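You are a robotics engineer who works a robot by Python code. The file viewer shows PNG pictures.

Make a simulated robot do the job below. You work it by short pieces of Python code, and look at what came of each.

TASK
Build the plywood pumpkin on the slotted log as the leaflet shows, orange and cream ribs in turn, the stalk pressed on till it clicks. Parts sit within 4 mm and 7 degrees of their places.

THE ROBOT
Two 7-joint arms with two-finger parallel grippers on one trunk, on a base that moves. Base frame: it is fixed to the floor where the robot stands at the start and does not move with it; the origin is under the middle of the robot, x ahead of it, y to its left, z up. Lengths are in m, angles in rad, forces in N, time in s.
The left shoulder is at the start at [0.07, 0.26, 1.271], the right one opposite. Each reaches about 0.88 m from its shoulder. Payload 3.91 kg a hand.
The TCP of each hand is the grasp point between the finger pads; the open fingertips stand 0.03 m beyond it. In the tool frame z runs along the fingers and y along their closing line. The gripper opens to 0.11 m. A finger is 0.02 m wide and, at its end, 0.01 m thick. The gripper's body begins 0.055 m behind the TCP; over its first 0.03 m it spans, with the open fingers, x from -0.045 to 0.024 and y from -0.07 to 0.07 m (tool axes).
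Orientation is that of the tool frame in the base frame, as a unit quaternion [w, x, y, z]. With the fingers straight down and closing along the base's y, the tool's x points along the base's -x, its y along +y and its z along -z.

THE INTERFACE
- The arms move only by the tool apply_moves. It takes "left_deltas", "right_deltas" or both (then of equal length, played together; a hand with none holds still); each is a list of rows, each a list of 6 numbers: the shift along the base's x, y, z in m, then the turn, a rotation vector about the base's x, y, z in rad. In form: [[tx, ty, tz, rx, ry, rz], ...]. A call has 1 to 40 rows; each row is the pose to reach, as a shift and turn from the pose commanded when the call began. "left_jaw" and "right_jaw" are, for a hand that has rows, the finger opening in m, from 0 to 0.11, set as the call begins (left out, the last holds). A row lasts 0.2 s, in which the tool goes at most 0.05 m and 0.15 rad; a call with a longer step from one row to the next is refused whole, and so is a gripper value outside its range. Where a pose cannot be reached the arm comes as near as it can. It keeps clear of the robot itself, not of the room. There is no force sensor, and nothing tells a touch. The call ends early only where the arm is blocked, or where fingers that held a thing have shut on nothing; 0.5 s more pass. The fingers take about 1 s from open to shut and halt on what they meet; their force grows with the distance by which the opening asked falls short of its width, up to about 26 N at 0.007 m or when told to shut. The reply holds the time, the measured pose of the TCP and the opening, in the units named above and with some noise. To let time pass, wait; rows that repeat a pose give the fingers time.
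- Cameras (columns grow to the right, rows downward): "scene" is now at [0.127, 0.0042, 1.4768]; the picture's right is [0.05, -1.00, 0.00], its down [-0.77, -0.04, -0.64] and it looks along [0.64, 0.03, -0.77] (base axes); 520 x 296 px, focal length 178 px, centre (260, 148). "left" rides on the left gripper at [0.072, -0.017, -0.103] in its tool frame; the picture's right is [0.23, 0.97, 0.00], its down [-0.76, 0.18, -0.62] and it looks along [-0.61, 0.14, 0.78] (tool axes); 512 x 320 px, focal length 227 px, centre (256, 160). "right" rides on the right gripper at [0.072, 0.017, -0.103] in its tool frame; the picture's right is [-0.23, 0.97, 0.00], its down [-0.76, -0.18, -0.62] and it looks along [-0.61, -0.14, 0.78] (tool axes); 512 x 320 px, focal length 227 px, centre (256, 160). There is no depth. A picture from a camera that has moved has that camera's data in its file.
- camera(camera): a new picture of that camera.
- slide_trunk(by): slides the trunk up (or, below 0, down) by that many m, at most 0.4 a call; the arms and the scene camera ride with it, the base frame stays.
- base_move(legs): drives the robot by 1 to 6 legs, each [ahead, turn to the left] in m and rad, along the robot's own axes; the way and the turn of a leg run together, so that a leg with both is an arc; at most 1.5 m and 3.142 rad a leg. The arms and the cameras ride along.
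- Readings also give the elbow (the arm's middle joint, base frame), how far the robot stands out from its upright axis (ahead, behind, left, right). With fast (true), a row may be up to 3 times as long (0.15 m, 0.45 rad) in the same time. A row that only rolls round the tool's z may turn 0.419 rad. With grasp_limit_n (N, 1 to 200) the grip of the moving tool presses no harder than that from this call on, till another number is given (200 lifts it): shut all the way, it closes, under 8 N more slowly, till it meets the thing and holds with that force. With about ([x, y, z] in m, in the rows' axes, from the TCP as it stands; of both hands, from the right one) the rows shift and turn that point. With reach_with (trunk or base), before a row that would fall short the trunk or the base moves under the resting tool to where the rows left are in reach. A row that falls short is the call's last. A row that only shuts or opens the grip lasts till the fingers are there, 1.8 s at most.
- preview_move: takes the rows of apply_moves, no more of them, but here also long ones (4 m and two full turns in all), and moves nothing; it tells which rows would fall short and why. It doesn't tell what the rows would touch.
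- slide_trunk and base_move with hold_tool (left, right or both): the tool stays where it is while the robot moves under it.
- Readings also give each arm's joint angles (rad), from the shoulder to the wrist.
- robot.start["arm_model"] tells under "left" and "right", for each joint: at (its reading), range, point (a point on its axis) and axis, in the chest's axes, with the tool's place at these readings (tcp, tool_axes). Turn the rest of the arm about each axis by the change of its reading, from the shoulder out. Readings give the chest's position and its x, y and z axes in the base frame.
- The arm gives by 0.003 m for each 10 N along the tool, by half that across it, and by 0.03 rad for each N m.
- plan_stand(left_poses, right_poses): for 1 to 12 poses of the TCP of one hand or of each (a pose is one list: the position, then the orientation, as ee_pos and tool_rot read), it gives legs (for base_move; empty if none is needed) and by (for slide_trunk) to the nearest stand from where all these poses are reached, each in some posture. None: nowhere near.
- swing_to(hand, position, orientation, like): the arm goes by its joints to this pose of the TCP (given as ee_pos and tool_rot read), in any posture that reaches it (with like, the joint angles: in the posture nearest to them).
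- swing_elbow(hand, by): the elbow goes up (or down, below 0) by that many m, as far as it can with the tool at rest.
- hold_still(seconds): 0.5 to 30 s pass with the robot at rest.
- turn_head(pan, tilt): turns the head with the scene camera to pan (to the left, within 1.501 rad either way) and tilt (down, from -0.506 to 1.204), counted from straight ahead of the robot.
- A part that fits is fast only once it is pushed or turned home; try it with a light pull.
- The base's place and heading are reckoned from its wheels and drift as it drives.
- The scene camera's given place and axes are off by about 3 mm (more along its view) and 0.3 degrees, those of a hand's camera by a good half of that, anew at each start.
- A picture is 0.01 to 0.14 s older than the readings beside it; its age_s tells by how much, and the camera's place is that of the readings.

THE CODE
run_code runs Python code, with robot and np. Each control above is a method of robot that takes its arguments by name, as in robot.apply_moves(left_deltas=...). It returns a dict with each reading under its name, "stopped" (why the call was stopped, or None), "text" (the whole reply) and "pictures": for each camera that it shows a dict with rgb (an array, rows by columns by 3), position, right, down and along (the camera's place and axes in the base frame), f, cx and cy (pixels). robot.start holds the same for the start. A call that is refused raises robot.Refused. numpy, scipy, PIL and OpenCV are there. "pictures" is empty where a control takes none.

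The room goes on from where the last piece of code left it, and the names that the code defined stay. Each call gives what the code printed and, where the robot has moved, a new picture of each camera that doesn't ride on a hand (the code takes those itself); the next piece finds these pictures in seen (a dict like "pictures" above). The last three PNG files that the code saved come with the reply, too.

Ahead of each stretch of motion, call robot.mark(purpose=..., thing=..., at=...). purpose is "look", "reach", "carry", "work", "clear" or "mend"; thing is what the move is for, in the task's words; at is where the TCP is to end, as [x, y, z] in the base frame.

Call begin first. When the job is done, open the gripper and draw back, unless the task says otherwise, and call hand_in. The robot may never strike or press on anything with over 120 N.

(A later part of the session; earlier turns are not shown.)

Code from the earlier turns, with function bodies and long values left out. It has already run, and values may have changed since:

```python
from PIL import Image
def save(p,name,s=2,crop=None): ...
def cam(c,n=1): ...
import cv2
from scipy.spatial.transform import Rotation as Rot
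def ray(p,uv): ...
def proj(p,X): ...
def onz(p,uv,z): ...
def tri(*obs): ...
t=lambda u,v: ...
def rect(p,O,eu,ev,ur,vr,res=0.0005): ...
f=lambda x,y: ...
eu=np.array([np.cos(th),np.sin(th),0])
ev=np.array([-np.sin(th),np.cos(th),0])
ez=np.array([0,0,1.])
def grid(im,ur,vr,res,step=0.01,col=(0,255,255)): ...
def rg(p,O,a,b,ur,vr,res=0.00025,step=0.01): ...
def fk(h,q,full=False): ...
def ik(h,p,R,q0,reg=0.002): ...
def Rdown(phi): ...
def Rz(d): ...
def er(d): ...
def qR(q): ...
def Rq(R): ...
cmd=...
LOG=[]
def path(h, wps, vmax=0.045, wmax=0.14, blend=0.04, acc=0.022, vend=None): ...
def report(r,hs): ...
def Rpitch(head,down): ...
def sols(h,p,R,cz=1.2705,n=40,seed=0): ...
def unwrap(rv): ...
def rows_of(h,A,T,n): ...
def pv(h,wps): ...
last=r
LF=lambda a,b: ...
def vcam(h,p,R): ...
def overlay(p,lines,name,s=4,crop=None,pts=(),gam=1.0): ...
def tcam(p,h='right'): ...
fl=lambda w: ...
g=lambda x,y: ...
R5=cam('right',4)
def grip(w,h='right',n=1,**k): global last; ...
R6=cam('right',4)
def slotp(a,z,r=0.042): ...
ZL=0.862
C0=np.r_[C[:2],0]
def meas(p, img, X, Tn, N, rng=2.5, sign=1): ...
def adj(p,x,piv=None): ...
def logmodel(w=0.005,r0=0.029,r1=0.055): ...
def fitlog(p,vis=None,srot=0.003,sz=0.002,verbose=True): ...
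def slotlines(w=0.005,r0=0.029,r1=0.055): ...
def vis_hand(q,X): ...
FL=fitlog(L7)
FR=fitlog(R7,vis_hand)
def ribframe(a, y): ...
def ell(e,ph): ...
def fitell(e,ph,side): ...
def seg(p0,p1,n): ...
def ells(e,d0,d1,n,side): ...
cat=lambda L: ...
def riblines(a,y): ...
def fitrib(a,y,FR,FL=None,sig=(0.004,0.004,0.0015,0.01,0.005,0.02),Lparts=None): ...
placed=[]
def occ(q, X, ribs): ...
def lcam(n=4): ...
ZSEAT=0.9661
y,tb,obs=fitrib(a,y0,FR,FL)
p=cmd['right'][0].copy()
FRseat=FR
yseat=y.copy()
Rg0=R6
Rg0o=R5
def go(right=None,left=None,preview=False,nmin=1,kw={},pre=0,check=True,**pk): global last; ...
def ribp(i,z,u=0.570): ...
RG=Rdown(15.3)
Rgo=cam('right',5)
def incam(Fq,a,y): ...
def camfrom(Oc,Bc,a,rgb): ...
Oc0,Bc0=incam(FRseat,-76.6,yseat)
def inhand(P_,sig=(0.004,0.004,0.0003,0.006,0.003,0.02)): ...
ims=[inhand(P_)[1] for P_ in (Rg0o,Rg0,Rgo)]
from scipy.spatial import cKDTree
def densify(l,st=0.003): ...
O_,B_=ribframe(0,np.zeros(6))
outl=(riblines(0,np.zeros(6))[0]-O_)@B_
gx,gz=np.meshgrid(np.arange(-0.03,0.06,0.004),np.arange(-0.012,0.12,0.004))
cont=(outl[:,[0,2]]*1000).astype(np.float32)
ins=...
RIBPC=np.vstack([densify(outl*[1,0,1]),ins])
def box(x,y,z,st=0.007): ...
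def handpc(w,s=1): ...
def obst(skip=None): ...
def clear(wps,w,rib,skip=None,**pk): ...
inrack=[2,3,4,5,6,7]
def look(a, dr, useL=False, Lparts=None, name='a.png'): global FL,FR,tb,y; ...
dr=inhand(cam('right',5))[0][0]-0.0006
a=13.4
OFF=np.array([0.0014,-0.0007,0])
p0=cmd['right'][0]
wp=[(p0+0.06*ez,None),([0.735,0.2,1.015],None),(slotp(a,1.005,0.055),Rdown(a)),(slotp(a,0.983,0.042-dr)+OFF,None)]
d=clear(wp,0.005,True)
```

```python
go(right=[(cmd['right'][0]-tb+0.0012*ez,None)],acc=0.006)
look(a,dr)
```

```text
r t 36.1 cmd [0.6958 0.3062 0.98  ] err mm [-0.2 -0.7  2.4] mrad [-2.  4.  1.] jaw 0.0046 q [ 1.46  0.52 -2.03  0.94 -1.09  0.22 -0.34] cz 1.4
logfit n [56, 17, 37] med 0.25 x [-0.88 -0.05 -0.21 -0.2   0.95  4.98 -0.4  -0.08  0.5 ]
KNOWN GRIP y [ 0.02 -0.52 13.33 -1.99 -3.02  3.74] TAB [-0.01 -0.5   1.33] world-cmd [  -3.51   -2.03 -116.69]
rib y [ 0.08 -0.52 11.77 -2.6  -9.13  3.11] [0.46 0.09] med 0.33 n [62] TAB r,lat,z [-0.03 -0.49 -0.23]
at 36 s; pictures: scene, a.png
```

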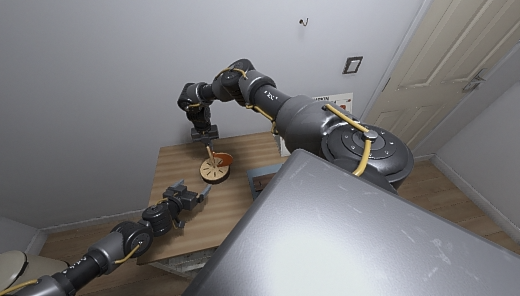

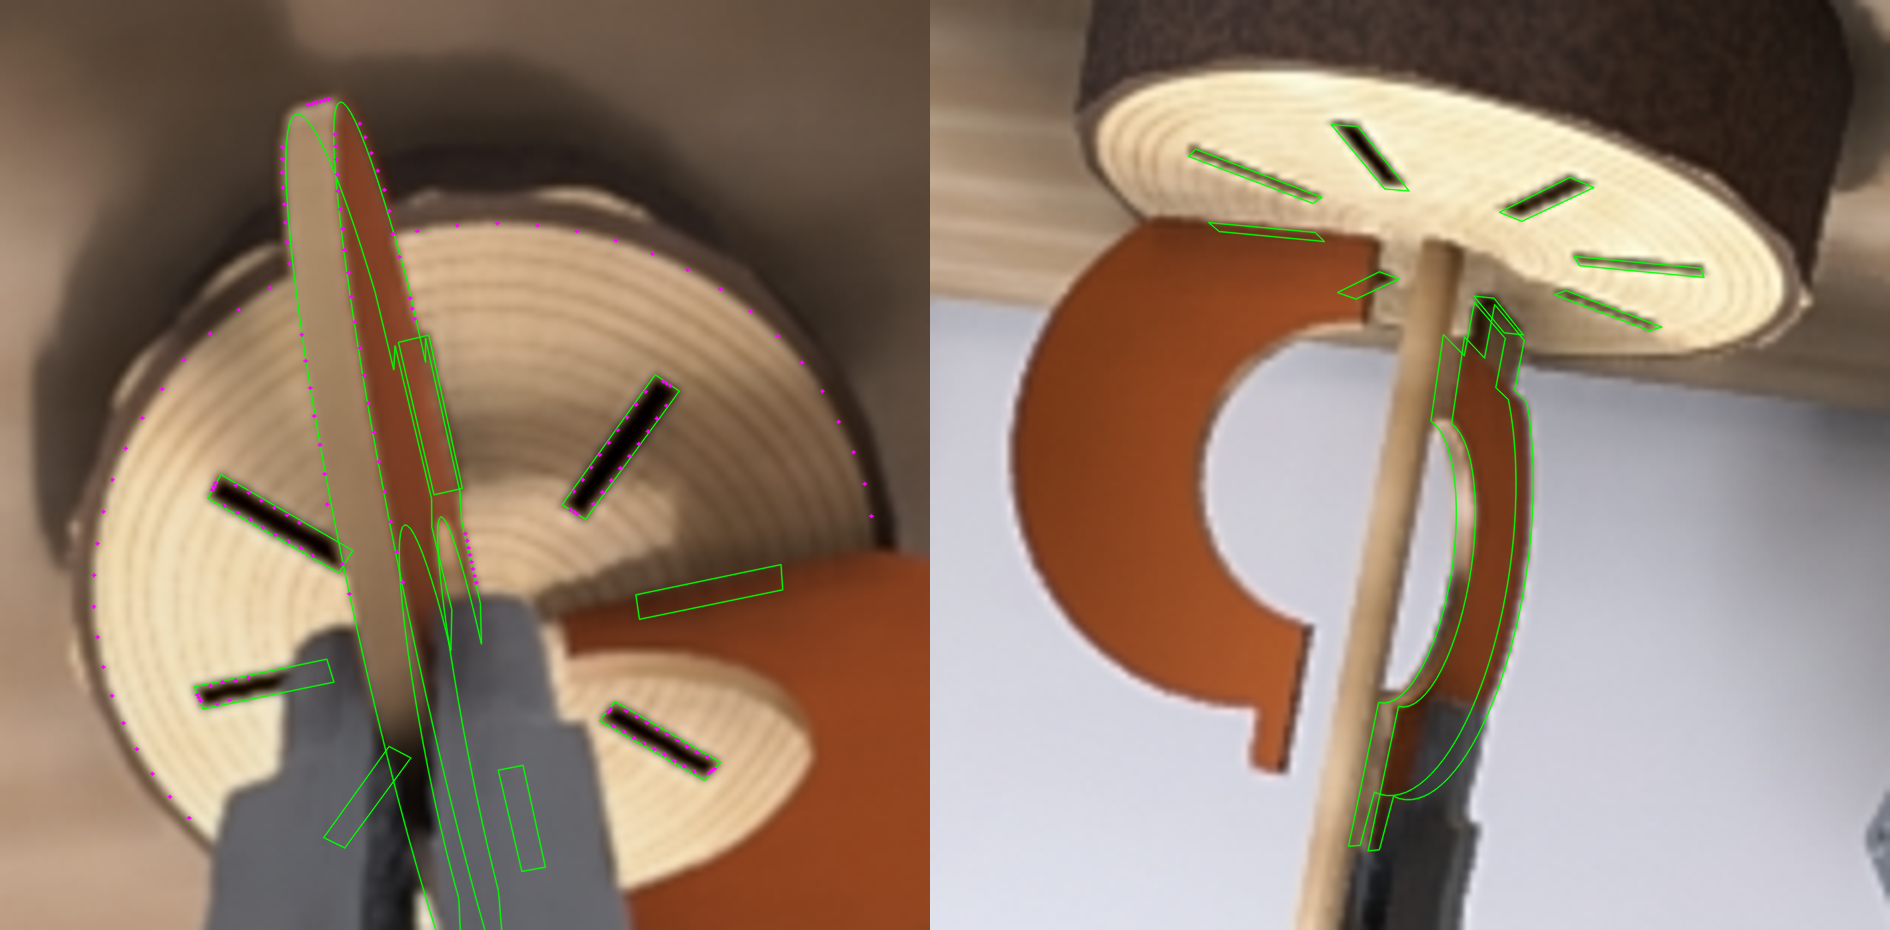

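```python
def insert(a,dr,thing):
    robot.mark(purpose='work',thing=thing+' into its slot',at=slotp(a,0.967).tolist())
    go(right=[(cmd['right'][0]-0.7*tb*[1,1,0]-(tb[2]-0.0003)*ez,None),(cmd['right'][0]-0.7*tb*[1,1,0]-(tb[2]+0.0042)*ez,None)],acc=0.003,blend=0.001)
    look(a,dr)
    if tb[2]>-0.0018: print('NOT ENTERED'); return False
    go(right=[(cmd['right'][0]-(tb[2]+0.012+0.0013)*ez,None)],acc=0.005)
    look(a,dr); return tb[2]<-0.011
print(insert(a,dr,'second orange rib'))
```

```text
r t 37.1 cmd [0.6959 0.3058 0.9745] err mm [ 1.1 -0.7  1.1] mrad [-2.  4.  1.] jaw 0.0046 q [ 1.44  0.51 -2.03  0.92 -1.08  0.22 -0.35] cz 1.4
logfit n [55, 15, 37] med 0.27 x [-1.14  0.11  0.87 -0.54  0.53  2.81 -0.39 -0.1   0.46]
KNOWN GRIP y [-0.17  0.18  6.67  0.15 -3.93  2.59] TAB [-0.22  0.18 -5.33] world-cmd [  -3.65   -2.39 -117.82]
rib y [ -0.12   0.13   5.27  -1.   -10.26   0.05] [0.55 0.14] med 0.23 n [63] TAB r,lat,z [-0.24  0.14 -6.73]
r t 37.9 cmd [0.6959 0.3058 0.9665] err mm [ 0.7 -1.   2.4] mrad [-2.  4.  1.] jaw 0.0046 q [ 1.43  0.5  -2.04  0.9  -1.07  0.22 -0.35] cz 1.4
logfit n [56, 15, 41] med 0.26 x [ 0.64 -0.45 -0.36  0.18 -0.15  2.14 -0.39 -0.03  0.33]
KNOWN GRIP y [-0.07  0.26  0.09 -1.36 -2.4   2.57] TAB [ -0.1    0.28 -11.91] world-cmd [  -3.51   -2.46 -116.43]
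rib y [-0.01  0.22 -1.26 -2.76 -8.93  0.04] [0.55 0.15] med 0.27 n [60] TAB r,lat,z [ -0.12   0.25 -13.26]
True
at 38 s; pictures: scene, a.png
```

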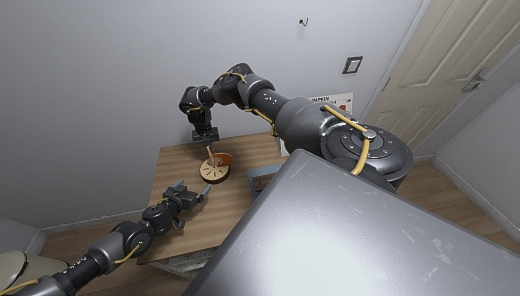

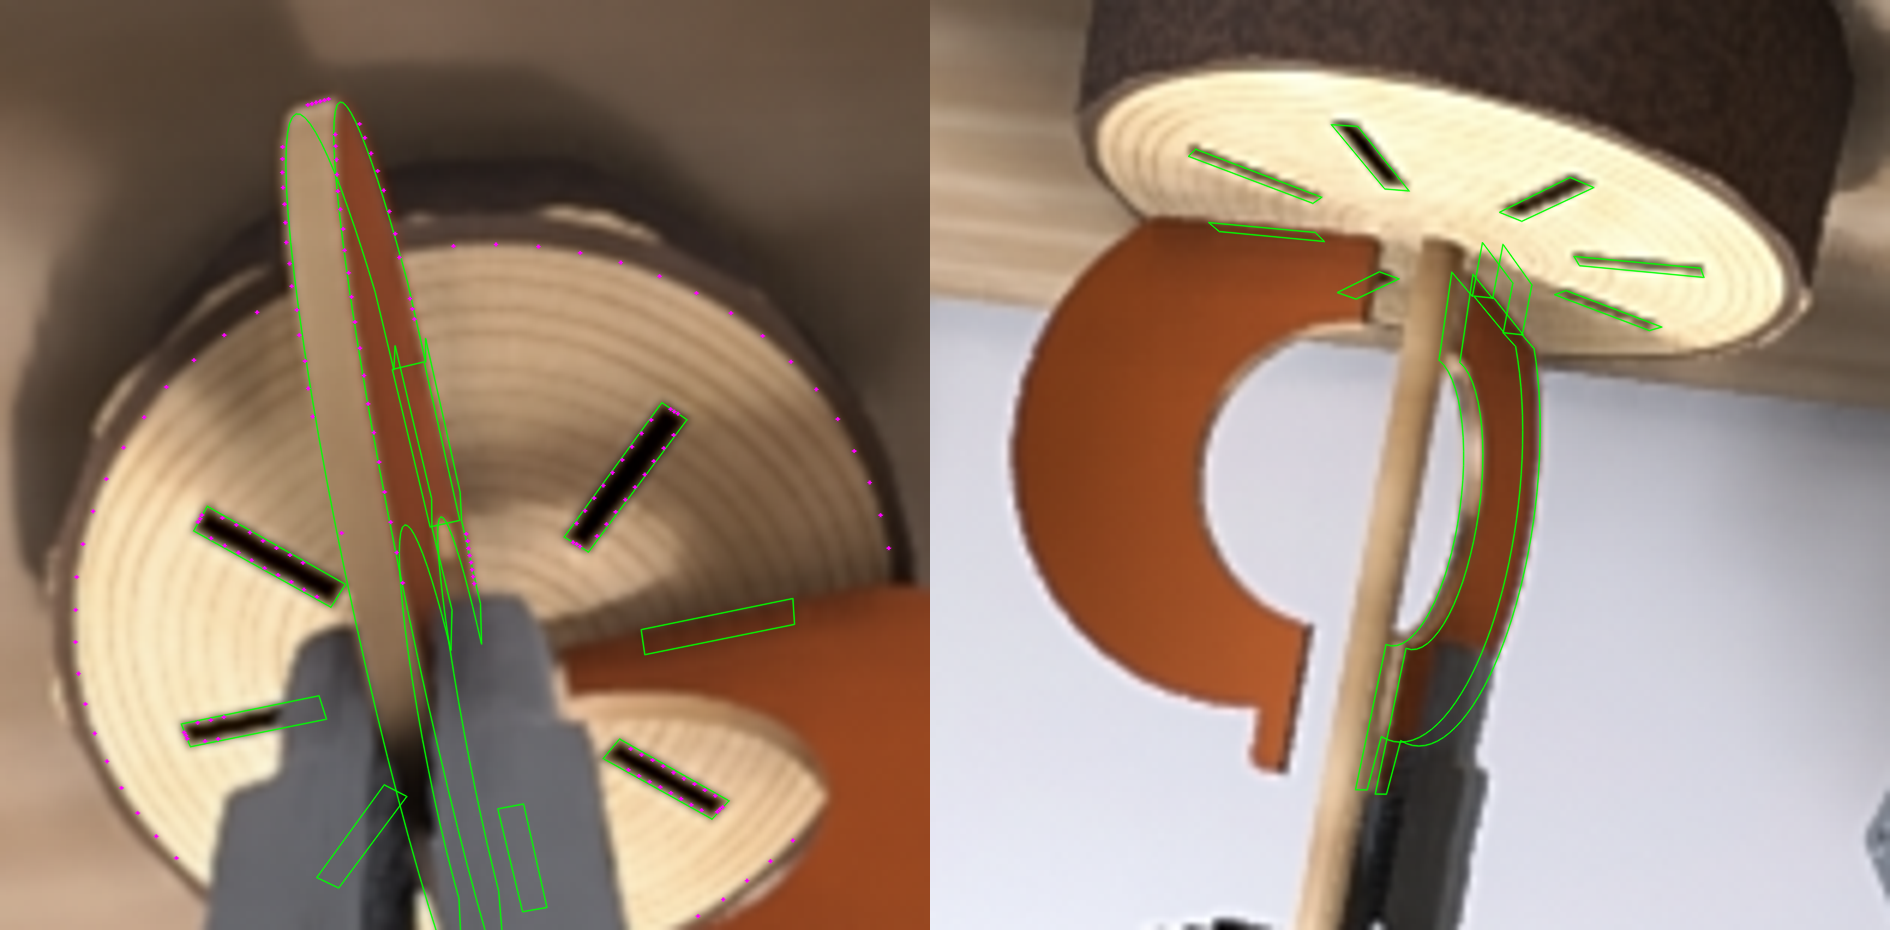

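```python
def nextrib(i,prev,thing,via=None):
    global Rgo
    p0=cmd['right'][0]
    wp=[(p0+0.07*ez,None)]+(via or [])+[(ribp(i,1.025),RG),(ribp(i,0.9495),None)]
    placed_=list(placed); d=clear(wp,0.026,False,blend=0.06,vend=0.012)
    assert d.min()>0.0075
    r=go(right=wp,blend=0.06,vend=0.012,preview=True); assert 'short' not in r['text']
    robot.mark(purpose='clear',thing=prev,at=p0.tolist())
    grip(0.026)
    robot.mark(purpose='reach',thing=thing,at=ribp(i,0.9495).tolist())
    go(right=wp,blend=0.06,vend=0.012)
    Rgo=cam('right',5); yy,im=inhand(Rgo)
    i2=overlay(lcam(),sum([riblines(b,np.zeros(6)) for b in placed],[]),None,6,(170,10,350,170))
    Image.fromarray(np.hstack([im,i2])).save('b.png'); return yy
placed.append(a)
yy=nextrib(3,'second orange rib','third orange rib')
for sgn in (1,-1):
    pv('right',[(ribp(3,1.05),RG),(ribp(7,1.03),RG),(ribp(7,0.95),RG),(ribp(7,1.1),RG),(ribp(1,1.1),Rdown(15+sgn*60)),(slotp(193.4,1.11,0.06),Rdown(13.4+sgn*170)),(slotp(193.4,1.0),Rdown(193.4)),(slotp(193.4,0.965),Rdown(193.4))])
```

```text
rows 14.9 clear mm [5, 12, 12, 13, 19, 23, 25, 27, 27, 23, 24, 28, 33, 39, 41, 44, 47, 52, 57, 63, 69, 77, 85, 94, 103, 113, 118, 108, 99, 89, 81, 73, 66, 60, 57, 55, 53, 53, 50, 46, 43, 39, 35, 29, 24, 18, 15, 13, 13, 13]
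Traceback (most recent call last):
  File "code33", line 17, in <module>
    yy=nextrib(3,'second orange rib','third orange rib')
  File "code33", line 7, in nextrib
    assert d.min()>0.0075
           ^^^^^^^^^^^^^^
AssertionError
at 38 s; pictures: none, as the robot has not moved
```

```python
def nextrib(i,prev,thing,via=None):
    global Rgo
    p0=cmd['right'][0]
    wp=[(p0+0.07*ez,None)]+(via or [])+[(ribp(i,1.025),RG),(ribp(i,0.9495),None)]
    d=clear(wp,0.026,False,blend=0.06,vend=0.012)
    assert d[1:].min()>0.0075
    r=go(right=wp,blend=0.06,vend=0.012,preview=True); assert 'short' not in r['text']
    robot.mark(purpose='clear',thing=prev,at=p0.tolist())
    grip(0.026)
    robot.mark(purpose='reach',thing=thing,at=ribp(i,0.9495).tolist())
    go(right=wp,blend=0.06,vend=0.012)
    Rgo=cam('right',5); yy,im=inhand(Rgo)
    i2=overlay(lcam(),sum([riblines(b,np.zeros(6)) for b in placed],[]),None,6,(170,10,350,170))
    Image.fromarray(np.hstack([im,i2])).save('b.png'); return yy
yy=nextrib(3,'second orange rib','third orange rib')
for sgn in (1,-1):
    pv('right',[(ribp(3,1.05),RG),(ribp(7,1.03),RG),(ribp(7,0.95),RG),(ribp(7,1.1),RG),(ribp(1,1.1),Rdown(15+sgn*60)),(slotp(193.4,1.11,0.06),Rdown(13.4+sgn*170)),(slotp(193.4,1.0),Rdown(193.4)),(slotp(193.4,0.965),Rdown(193.4))])
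```

```text
rows 14.9 clear mm [5, 12, 12, 13, 19, 23, 25, 27, 27, 23, 24, 28, 33, 39, 41, 44, 47, 52, 57, 63, 69, 77, 85, 94, 103, 113, 118, 108, 99, 89, 81, 73, 66, 60, 57, 55, 53, 53, 50, 46, 43, 39, 35, 29, 24, 18, 15, 13, 13, 13]
15 rows: every row is in reach
r t 38.7 cmd [0.6959 0.3058 0.9665] err mm [-0.  -0.1  0.6] mrad [-2.  2.  1.] jaw 0.0256 q [ 1.43  0.5  -2.04  0.9  -1.06  0.22 -0.35] cz 1.4
r t 42.1 cmd [ 0.6227 -0.1123  0.9495] err mm [ 0.  -2.6  0.8] mrad [ 2.  2. -4.] jaw 0.0256 q [ 1.45  1.59 -2.26  1.96 -0.8  -0.28 -0.61] cz 1.4016
rib y [ 0.84  0.16  0.   -2.44 -0.1   5.48] [0.44 0.11] med 0.19 n [64] TAB r,lat,z [  0.84   0.19 -12.  ]
every row is in reach
right hand would fall short: row 6, 7 (row 6: joint 5, 7 at its end (1 is at the shoulder); short by 0.007 m and 0.052 rad; another posture of the arm reaches the last pose; with reach_with the robot looks for a place from which the rows are in reach)
at 42 s; pictures: scene, b.png
```

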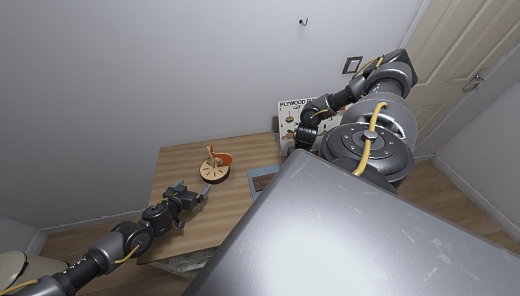

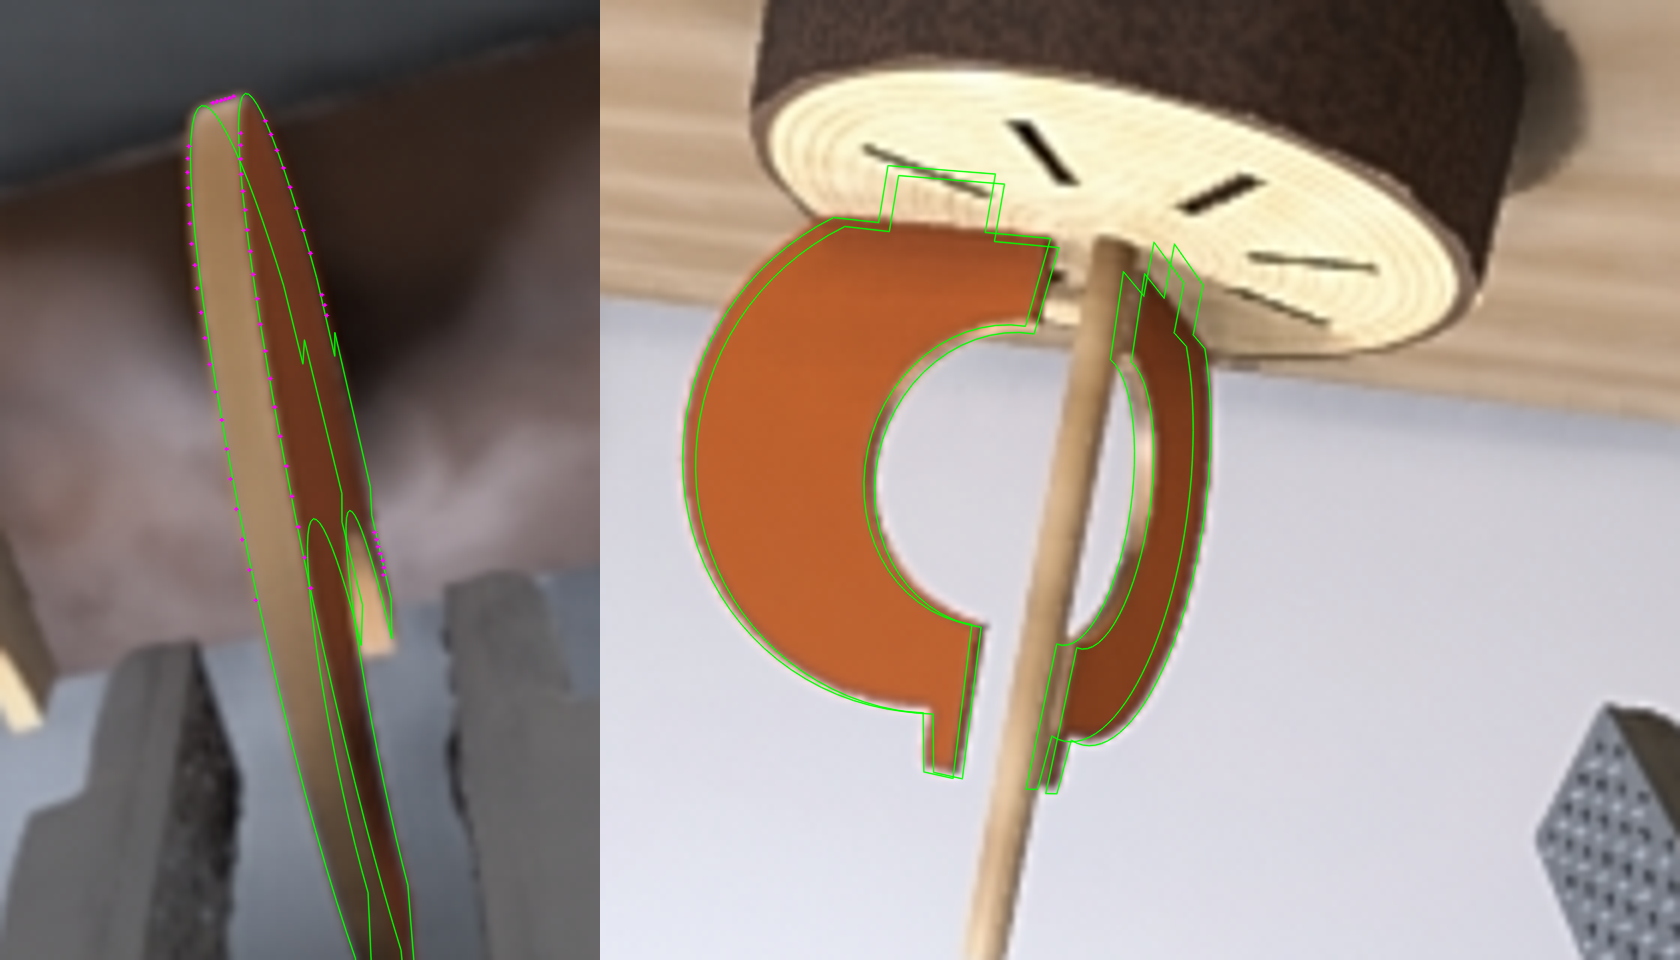

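```python
WOFF=np.array([-0.0008,-0.0018,0]); TR=-0.0027
def hoverp(a,dr,z=0.9805): return slotp(a,z,0.042-dr-TR)-WOFF
def carry(i,a,thing,via,useL=False,Lparts=None):
    global dr
    if last['right_gripper_width']>0.01:
        robot.mark(purpose='reach',thing=thing,at=cmd['right'][0].tolist()); grip(0.0)
    dr=inhand(cam('right',5))[0][0]-0.0006
    if i in inrack: inrack.remove(i)
    wp=via+[(hoverp(a,dr),Rdown(a))]
    d=clear(wp,0.005,True,acc=0.012,vend=0.008,blend=0.06)
    assert d[:-8].min()>0.013 and d.min()>0.009 and 0.004<last['right_gripper_width']<0.006
    robot.mark(purpose='carry',thing=thing,at=slotp(a,0.967).tolist())
    go(right=wp,acc=0.012,vend=0.008,blend=0.06)
    look(a,dr,useL,Lparts)
a=103.4; p0=cmd['right'][0]
carry(3,a,'third orange rib',[(p0+0.155*ez,None),(slotp(0,1.125,0.065),Rdown(75)),(slotp(95,1.10,0.075),Rdown(100)),(hoverp(a,-0.006,1.01),Rdown(a))],useL=True)
```

```text
r t 42.9 cmd [ 0.6227 -0.1123  0.9495] err mm [-1.5 -1.1  1. ] mrad [0. 0. 4.] jaw 0.0047 q [ 1.45  1.59 -2.26  1.96 -0.8  -0.28 -0.62] cz 1.4009
rib y [ 0.99  0.39 -0.   -2.77 -0.1  -1.19] [0.44 0.05] med 0.19 n [64] TAB r,lat,z [  0.99   0.43 -12.  ]
rows 22.5 clear mm [41, 42, 46, 49, 55, 60, 60, 60, 60, 59, 55, 49, 47, 46, 50, 58, 68, 81, 93, 106, 120, 127, 114, 101, 89, 78, 69, 62, 59, 57, 56, 57, 51, 46, 43, 39, 31, 27, 28, 28, 32, 38, 41, 41, 38, 33, 29, 25, 21, 18]
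Traceback (most recent call last):
  File "code35", line 17, in <module>
    carry(3,a,'third orange rib',[(p0+0.155*ez,None),(slotp(0,1.125,0.065),Rdown(75)),(slotp(95,1.10,0.075),Rdown(100)),(hoverp(a,-0.006,1.01),Rdown(a))],useL=True)
    ~~~~~^^^^^^^^^^^^^^^^^^^^^^^^^^^^^^^^^^^^^^^^^^^^^^^^^^^^^^^^^^^^^^^^^^^^^^^^^^^^^^^^^^^^^^^^^^^^^^^^^^^^^^^^^^^^^^^^^^^^^^^^^^^^^^^^^^^^^^^^^^^^^^^^^^^^^^^^^^^
  File "code35", line 14, in carry
    go(right=wp,acc=0.012,vend=0.008,blend=0.06)
    ~~^^^^^^^^^^^^^^^^^^^^^^^^^^^^^^^^^^^^^^^^^^
  File "code29", line 12, in go
    if 'short' in r['text']: raise RuntimeError(r['text'])
                             ^^^^^^^^^^^^^^^^^^^^^^^^^^^^^
RuntimeError: right hand would fall short: row 14, 15, 16, 17, 18, 19, 20, 21, 22, 23 (row 14: joint 1, 2 at its end (1 is at the shoulder); short by 0.004 m and 0.0 rad; another posture of the arm reaches the last pose; with reach_with the robot looks for a place from which the rows are in reach)
at 43 s; pictures: scene
```

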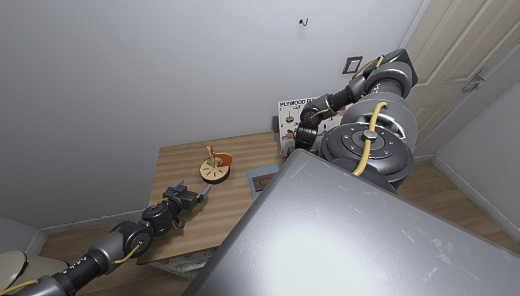

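```python
p0=cmd['right'][0]
tail=[(slotp(0,1.125,0.065),Rdown(75)),(slotp(95,1.10,0.075),Rdown(100)),(hoverp(a,-0.006,1.01),Rdown(a))]
opts={'behind':[(p0+0.04*ez,None),(p0+0.07*ez+0.09*eu+0.03*ev,None),(ribp(0,1.07,0.67),Rdown(35))],
 'diag':[(p0+0.05*ez,None),(p0+0.12*ez+0.075*eu+0.05*ev,None),(ribp(0,1.09,0.66),Rdown(35))],
 'over':[(p0+0.05*ez,None),(p0+0.145*ez+0.03*eu+0.04*ev,None),(ribp(0,1.095,0.62),Rdown(35))]}
for k,v in opts.items():
    wp=v+tail+[(hoverp(a,dr),Rdown(a))]; print(k); clear(wp,0.005,True,acc=0.012,vend=0.008,blend=0.06); go(right=wp,acc=0.012,vend=0.008,blend=0.06,preview=True)
```

```text
behind
rows 21.4 clear mm [41, 42, 44, 44, 44, 45, 43, 38, 31, 24, 18, 18, 27, 40, 54, 68, 83, 97, 112, 103, 91, 80, 69, 60, 52, 48, 45, 44, 45, 47, 52, 46, 43, 42, 39, 32, 28, 27, 28, 30, 35, 40, 41, 40, 36, 32, 29, 25, 21, 18]
22 rows: every row is in reach
diag
rows 21.4 clear mm [41, 42, 45, 46, 48, 47, 40, 33, 26, 23, 26, 32, 40, 50, 62, 75, 89, 103, 117, 111, 99, 87, 76, 66, 58, 53, 50, 48, 48, 49, 53, 48, 44, 42, 39, 32, 27, 27, 28, 30, 36, 40, 41, 40, 36, 32, 28, 25, 21, 18]
22 rows: every row is in reach
over
rows 21.8 clear mm [41, 42, 45, 46, 49, 48, 42, 36, 31, 29, 30, 33, 38, 48, 61, 74, 89, 102, 116, 118, 105, 93, 82, 72, 61, 52, 46, 44, 44, 45, 48, 49, 45, 43, 40, 34, 29, 27, 28, 29, 34, 39, 41, 41, 37, 33, 29, 25, 21, 18]
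22 rows: every row is in reach
at 43 s; pictures: scene
```

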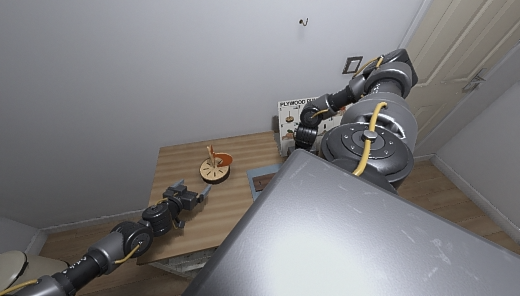

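```python
carry(3,a,'third orange rib',opts['diag']+tail,useL=True)
```

```text
rib y [ 1.    0.4  -0.   -2.69 -0.1  -1.03] [0.44 0.05] med 0.22 n [64] TAB r,lat,z [  1.     0.43 -12.  ]
rows 21.4 clear mm [41, 42, 45, 46, 48, 47, 40, 33, 26, 23, 26, 32, 40, 50, 62, 75, 89, 103, 117, 111, 99, 87, 76, 66, 58, 53, 50, 48, 48, 49, 53, 48, 44, 42, 39, 32, 27, 27, 28, 30, 36, 40, 41, 40, 36, 32, 28, 25, 21, 18]
r t 47.7 cmd [0.6421 0.3388 0.9805] err mm [ 0.4  0.4 -0.6] mrad [ 2. -1. -3.] jaw 0.0047 q [ 1.52  0.44 -2.14  1.08 -1.01  0.22 -1.68] cz 1.3975
logfit n [52, 16, 36] med 0.28 x [-1.76  1.87  0.39 -2.39 -2.5   4.76 -0.42 -0.08  0.28]
KNOWN GRIP y [ 3.16 -0.55 12.87 -2.2  -0.76  1.83] TAB [ 3.15 -0.52  0.87] world-cmd [  -1.51   -1.1  -117.63]
rib y [ 3.35 -0.22 12.33 -4.38  0.19  3.48] [ 0.2  -0.11] med 0.46 n [60, 46] TAB r,lat,z [ 3.35 -0.17  0.33]
at 48 s; pictures: scene, a.png
```

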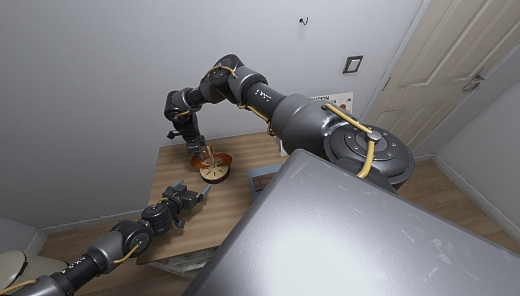

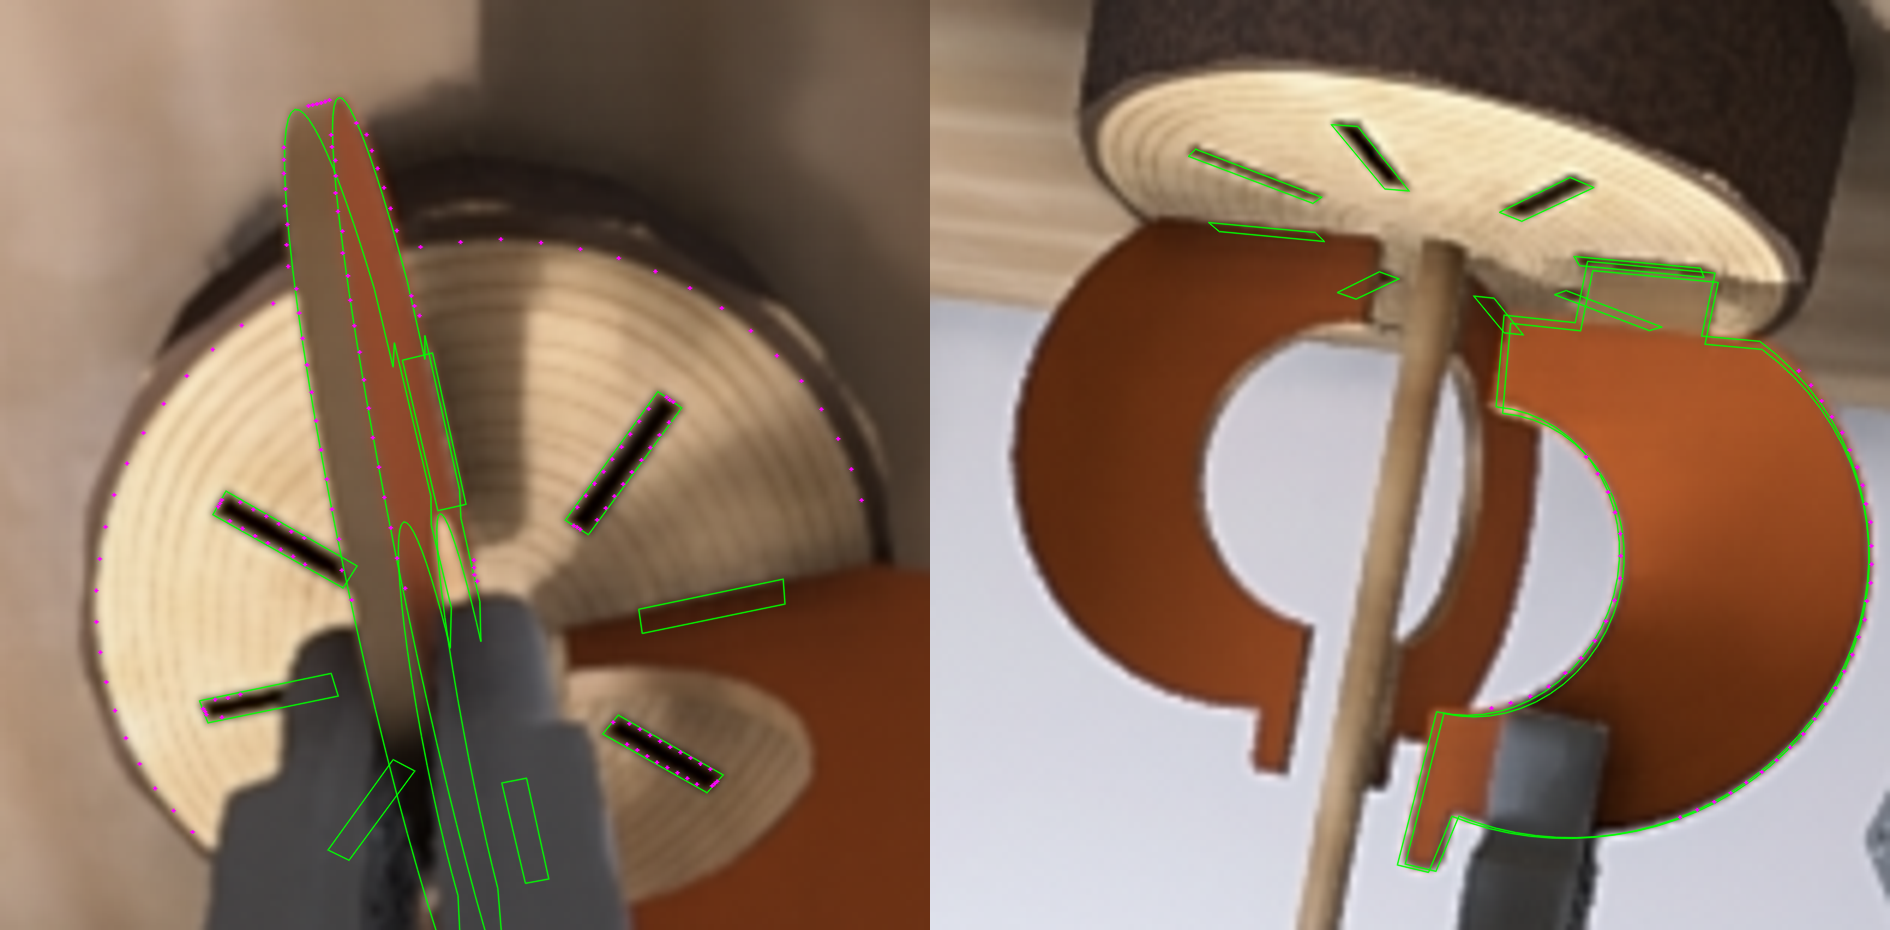

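```python
WC=[(-76.6,-1.4,0.75),(13.4,-3.5,-2.3)]
def settle_insert(a,dr,thing,useL=False):
    global WOFF,TR
    for k in range(2):
        if np.abs(tb[:2]@er(a)[:2])<0.0011 and np.abs(tb[:2]@er(a-90)[:2])<0.0011: break
        go(right=[(cmd['right'][0]-tb+min(max(tb[2],0.0008),0.0012)*ez,None)],acc=0.006); look(a,dr,useL)
    if np.linalg.norm(tb[:2])>0.0016: print('off'); return False
    ok=insert(a,dr,thing)
    if ok:
        w=(tb+slotp(a,ZL)-cmd['right'][0]-dr*er(a))*1000; WC.append((a,w[0],w[1]))
        A_=np.vstack([np.c_[np.eye(2),er(c[0])[:2]] for c in WC]); s=np.linalg.lstsq(A_,np.concatenate([c[1:] for c in WC]),rcond=None)[0]/1000
        WOFF=np.r_[s[:2],0]; TR=s[2]; print('offsets',s)
    return ok
print(settle_insert(a,dr,'third orange rib',True))
```

```text
r t 48.3 cmd [0.6434 0.3359 0.9805] err mm [ 0.5 -0.3  1. ] mrad [ 2. -1. -3.] jaw 0.0047 q [ 1.52  0.44 -2.14  1.09 -1.01  0.21 -1.68] cz 1.3974
logfit n [55, 17, 37] med 0.31 x [-2.57  2.28 -0.33 -1.32 -2.54  5.31 -0.4  -0.08  0.32]
KNOWN GRIP y [-0.33 -0.34 12.48 -3.37 -1.14  2.  ] TAB [-0.35 -0.3   0.48] world-cmd [  -1.72   -1.5  -118.02]
rib y [-0.3   0.03 12.11 -5.77 -0.41  3.69] [ 0.2  -0.12] med 0.44 n [57, 46] TAB r,lat,z [-0.31  0.1   0.11]
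r t 49.2 cmd [0.6435 0.3362 0.9758] err mm [-0.3  0.4  2.2] mrad [ 2. -4. -3.] jaw 0.0047 q [ 1.51  0.44 -2.14  1.09 -1.    0.21 -1.68] cz 1.3974
logfit n [56, 16, 36] med 0.28 x [-2.38  1.31 -0.2  -1.87 -3.82  5.45 -0.39 -0.09  0.32]
KNOWN GRIP y [-0.75 -0.65  8.78 -5.98 -1.83  2.3 ] TAB [-0.77 -0.57 -3.22] world-cmd [  -2.03   -2.26 -117.04]
rib y [-0.75 -0.25  8.5  -8.07 -0.63  4.36] [ 0.21 -0.15] med 0.34 n [59] TAB r,lat,z [-0.76 -0.15 -3.5 ]
r t 50.0 cmd [0.6435 0.3362 0.9657] err mm [ 0.1 -0.7  3. ] mrad [ 3. -2. -3.] jaw 0.0047 q [ 1.49  0.44 -2.15  1.07 -0.99  0.21 -1.69] cz 1.3975
logfit n [57, 15, 39] med 0.32 x [-1.68  1.79  0.67 -2.79 -2.47  4.39 -0.38 -0.01  0.28]
KNOWN GRIP y [-0.58 -0.2  -0.08 -2.99  0.33  2.09] TAB [ -0.58  -0.16 -12.08] world-cmd [  -1.68   -1.98 -115.82]
rib y [-0.59  0.3  -0.21 -5.38  1.96  5.52] [ 0.24 -0.12] med 0.38 n [56] TAB r,lat,z [ -0.57   0.36 -12.21]
offsets [-0.0016 -0.0012 -0.0017]
True
at 50 s; pictures: scene, a.png
```

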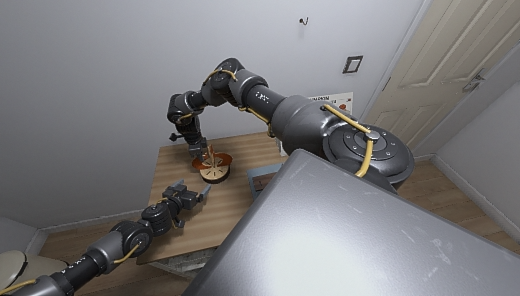

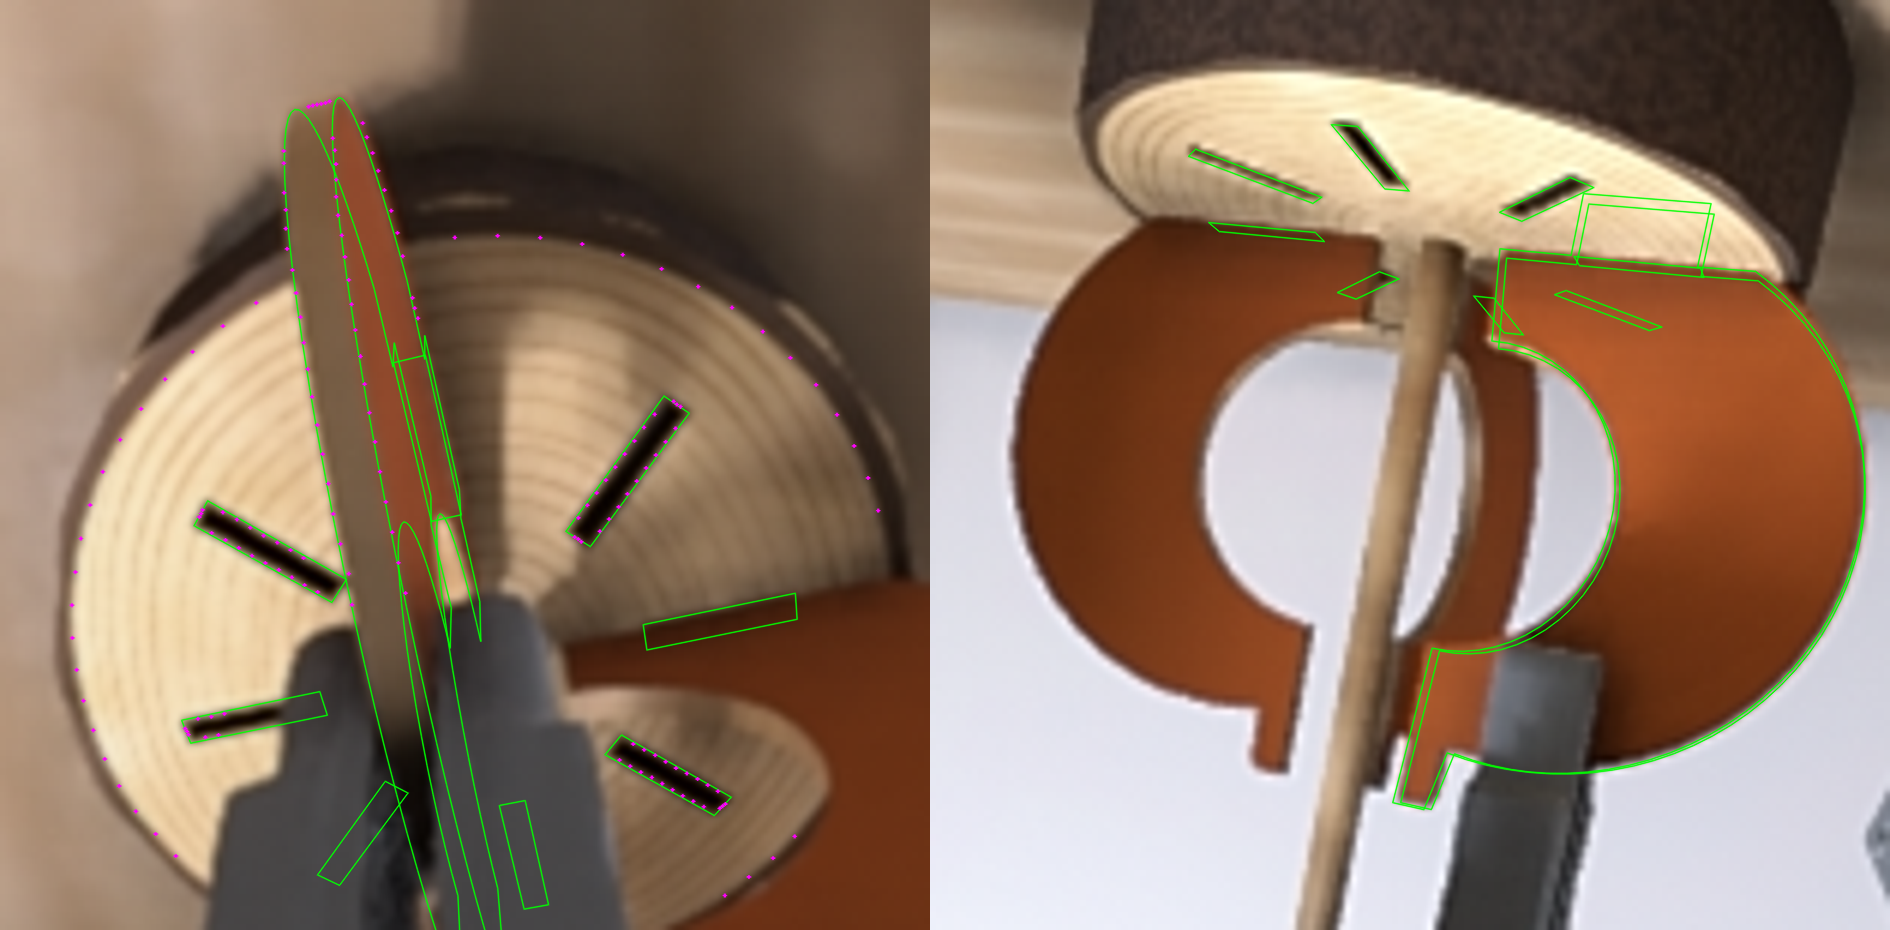

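```python
placed.append(a); p0=cmd['right'][0]
out=[(slotp(30,1.075,0.05),Rdown(85)),(ribp(2,1.035,0.62),Rdown(35))]
full=[(p0+0.07*ez,Rdown(a))]+out+[(ribp(7,1.025),RG),(ribp(7,0.9495),RG)]
clear(full,0.026,False,blend=0.06); go(right=full,blend=0.06,vend=0.012,preview=True)
for u,z in [(0.66,1.03),(0.64,1.09),(0.60,1.10)]:
  for sgn in (1,-1):
    print(u,z,sgn,end=' ')
    pv('right',full+[(ribp(7,1.0),RG),(ribp(6,z,u),RG),(ribp(2,z,u),RG),(ribp(-1,1.1,0.64),Rdown(15+sgn*90)),(slotp(215,1.11,0.07),Rdown(13.4+sgn*170)),(slotp(193.4,1.0),Rdown(193.4)),(slotp(193.4,0.965),Rdown(193.4)),(slotp(193.4,1.04),Rdown(193.4)),(ribp(0,1.03),Rdown(15+sgn*80)),(ribp(2,1.03),RG),(ribp(2,0.95),RG)])
```

```text
rows 21.7 clear mm [5, 11, 13, 20, 29, 27, 24, 24, 28, 30, 30, 30, 30, 38, 51, 67, 74, 79, 86, 95, 106, 118, 131, 127, 112, 98, 87, 78, 71, 65, 62, 64, 71, 63, 59, 58, 54, 52, 53, 48, 45, 45, 42, 40, 37, 31, 22, 16, 13, 13]
23 rows: every row is in reach
0.66 1.03 1 every row is in reach
0.66 1.03 -1 right hand would fall short: row 10, 11, 13 (row 10: joint 5, 7 at its end (1 is at the shoulder); short by 0.006 m and 0.07 rad; another posture of the arm reaches the last pose; with reach_with the robot looks for a place from which the rows are in reach)
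0.64 1.09 1 every row is in reach
0.64 1.09 -1 right hand would fall short: row 10, 11, 13 (row 10: joint 5, 7 at its end (1 is at the shoulder); short by 0.006 m and 0.07 rad; another posture of the arm reaches the last pose; with reach_with the robot looks for a place from which the rows are in reach)
0.6 1.1 1 every row is in reach
0.6 1.1 -1 right hand would fall short: row 10, 11, 13 (row 10: joint 5, 7 at its end (1 is at the shoulder); short by 0.006 m and 0.07 rad; another posture of the arm reaches the last pose; with reach_with the robot looks for a place from which the rows are in reach)
at 50 s; pictures: scene
```

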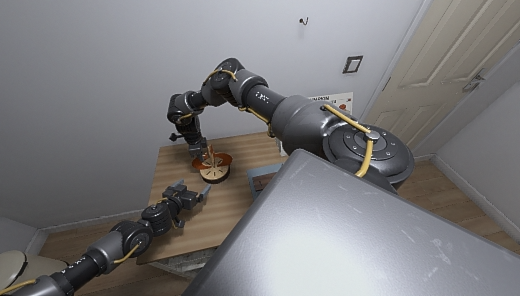

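```python
yy=nextrib(7,'third orange rib','fourth orange rib',out); RP7=Rgo; save(Rgo,'a.png',3)
```

```text
rows 22.5 clear mm [5, 11, 13, 20, 29, 27, 24, 24, 28, 30, 30, 30, 30, 38, 51, 67, 74, 79, 86, 95, 106, 118, 131, 127, 112, 98, 87, 78, 71, 65, 62, 64, 71, 63, 59, 58, 54, 52, 53, 48, 45, 45, 42, 40, 37, 31, 22, 16, 13, 13]
23 rows: every row is in reach
r t 50.6 cmd [0.6435 0.3362 0.9657] err mm [ 0.5 -0.6 -0.1] mrad [ 4. -1. -3.] jaw 0.0256 q [ 1.49  0.44 -2.15  1.07 -0.99  0.21 -1.69] cz 1.3974
r t 56.1 cmd [ 0.6868 -0.3436  0.9495] err mm [-0.9  0.4 -0.6] mrad [0. 0. 2.] jaw 0.0256 q [ 1.74  1.98 -2.36  1.4  -0.93  0.04 -1.42] cz 1.3987
rib y [  1.02  -0.05  -0.02   5.38  -0.06 -12.97] [ 0.41 -0.02] med 0.45 n [65] TAB r,lat,z [  1.02  -0.11 -12.02]
at 56 s; pictures: scene, b.png, a.png
```

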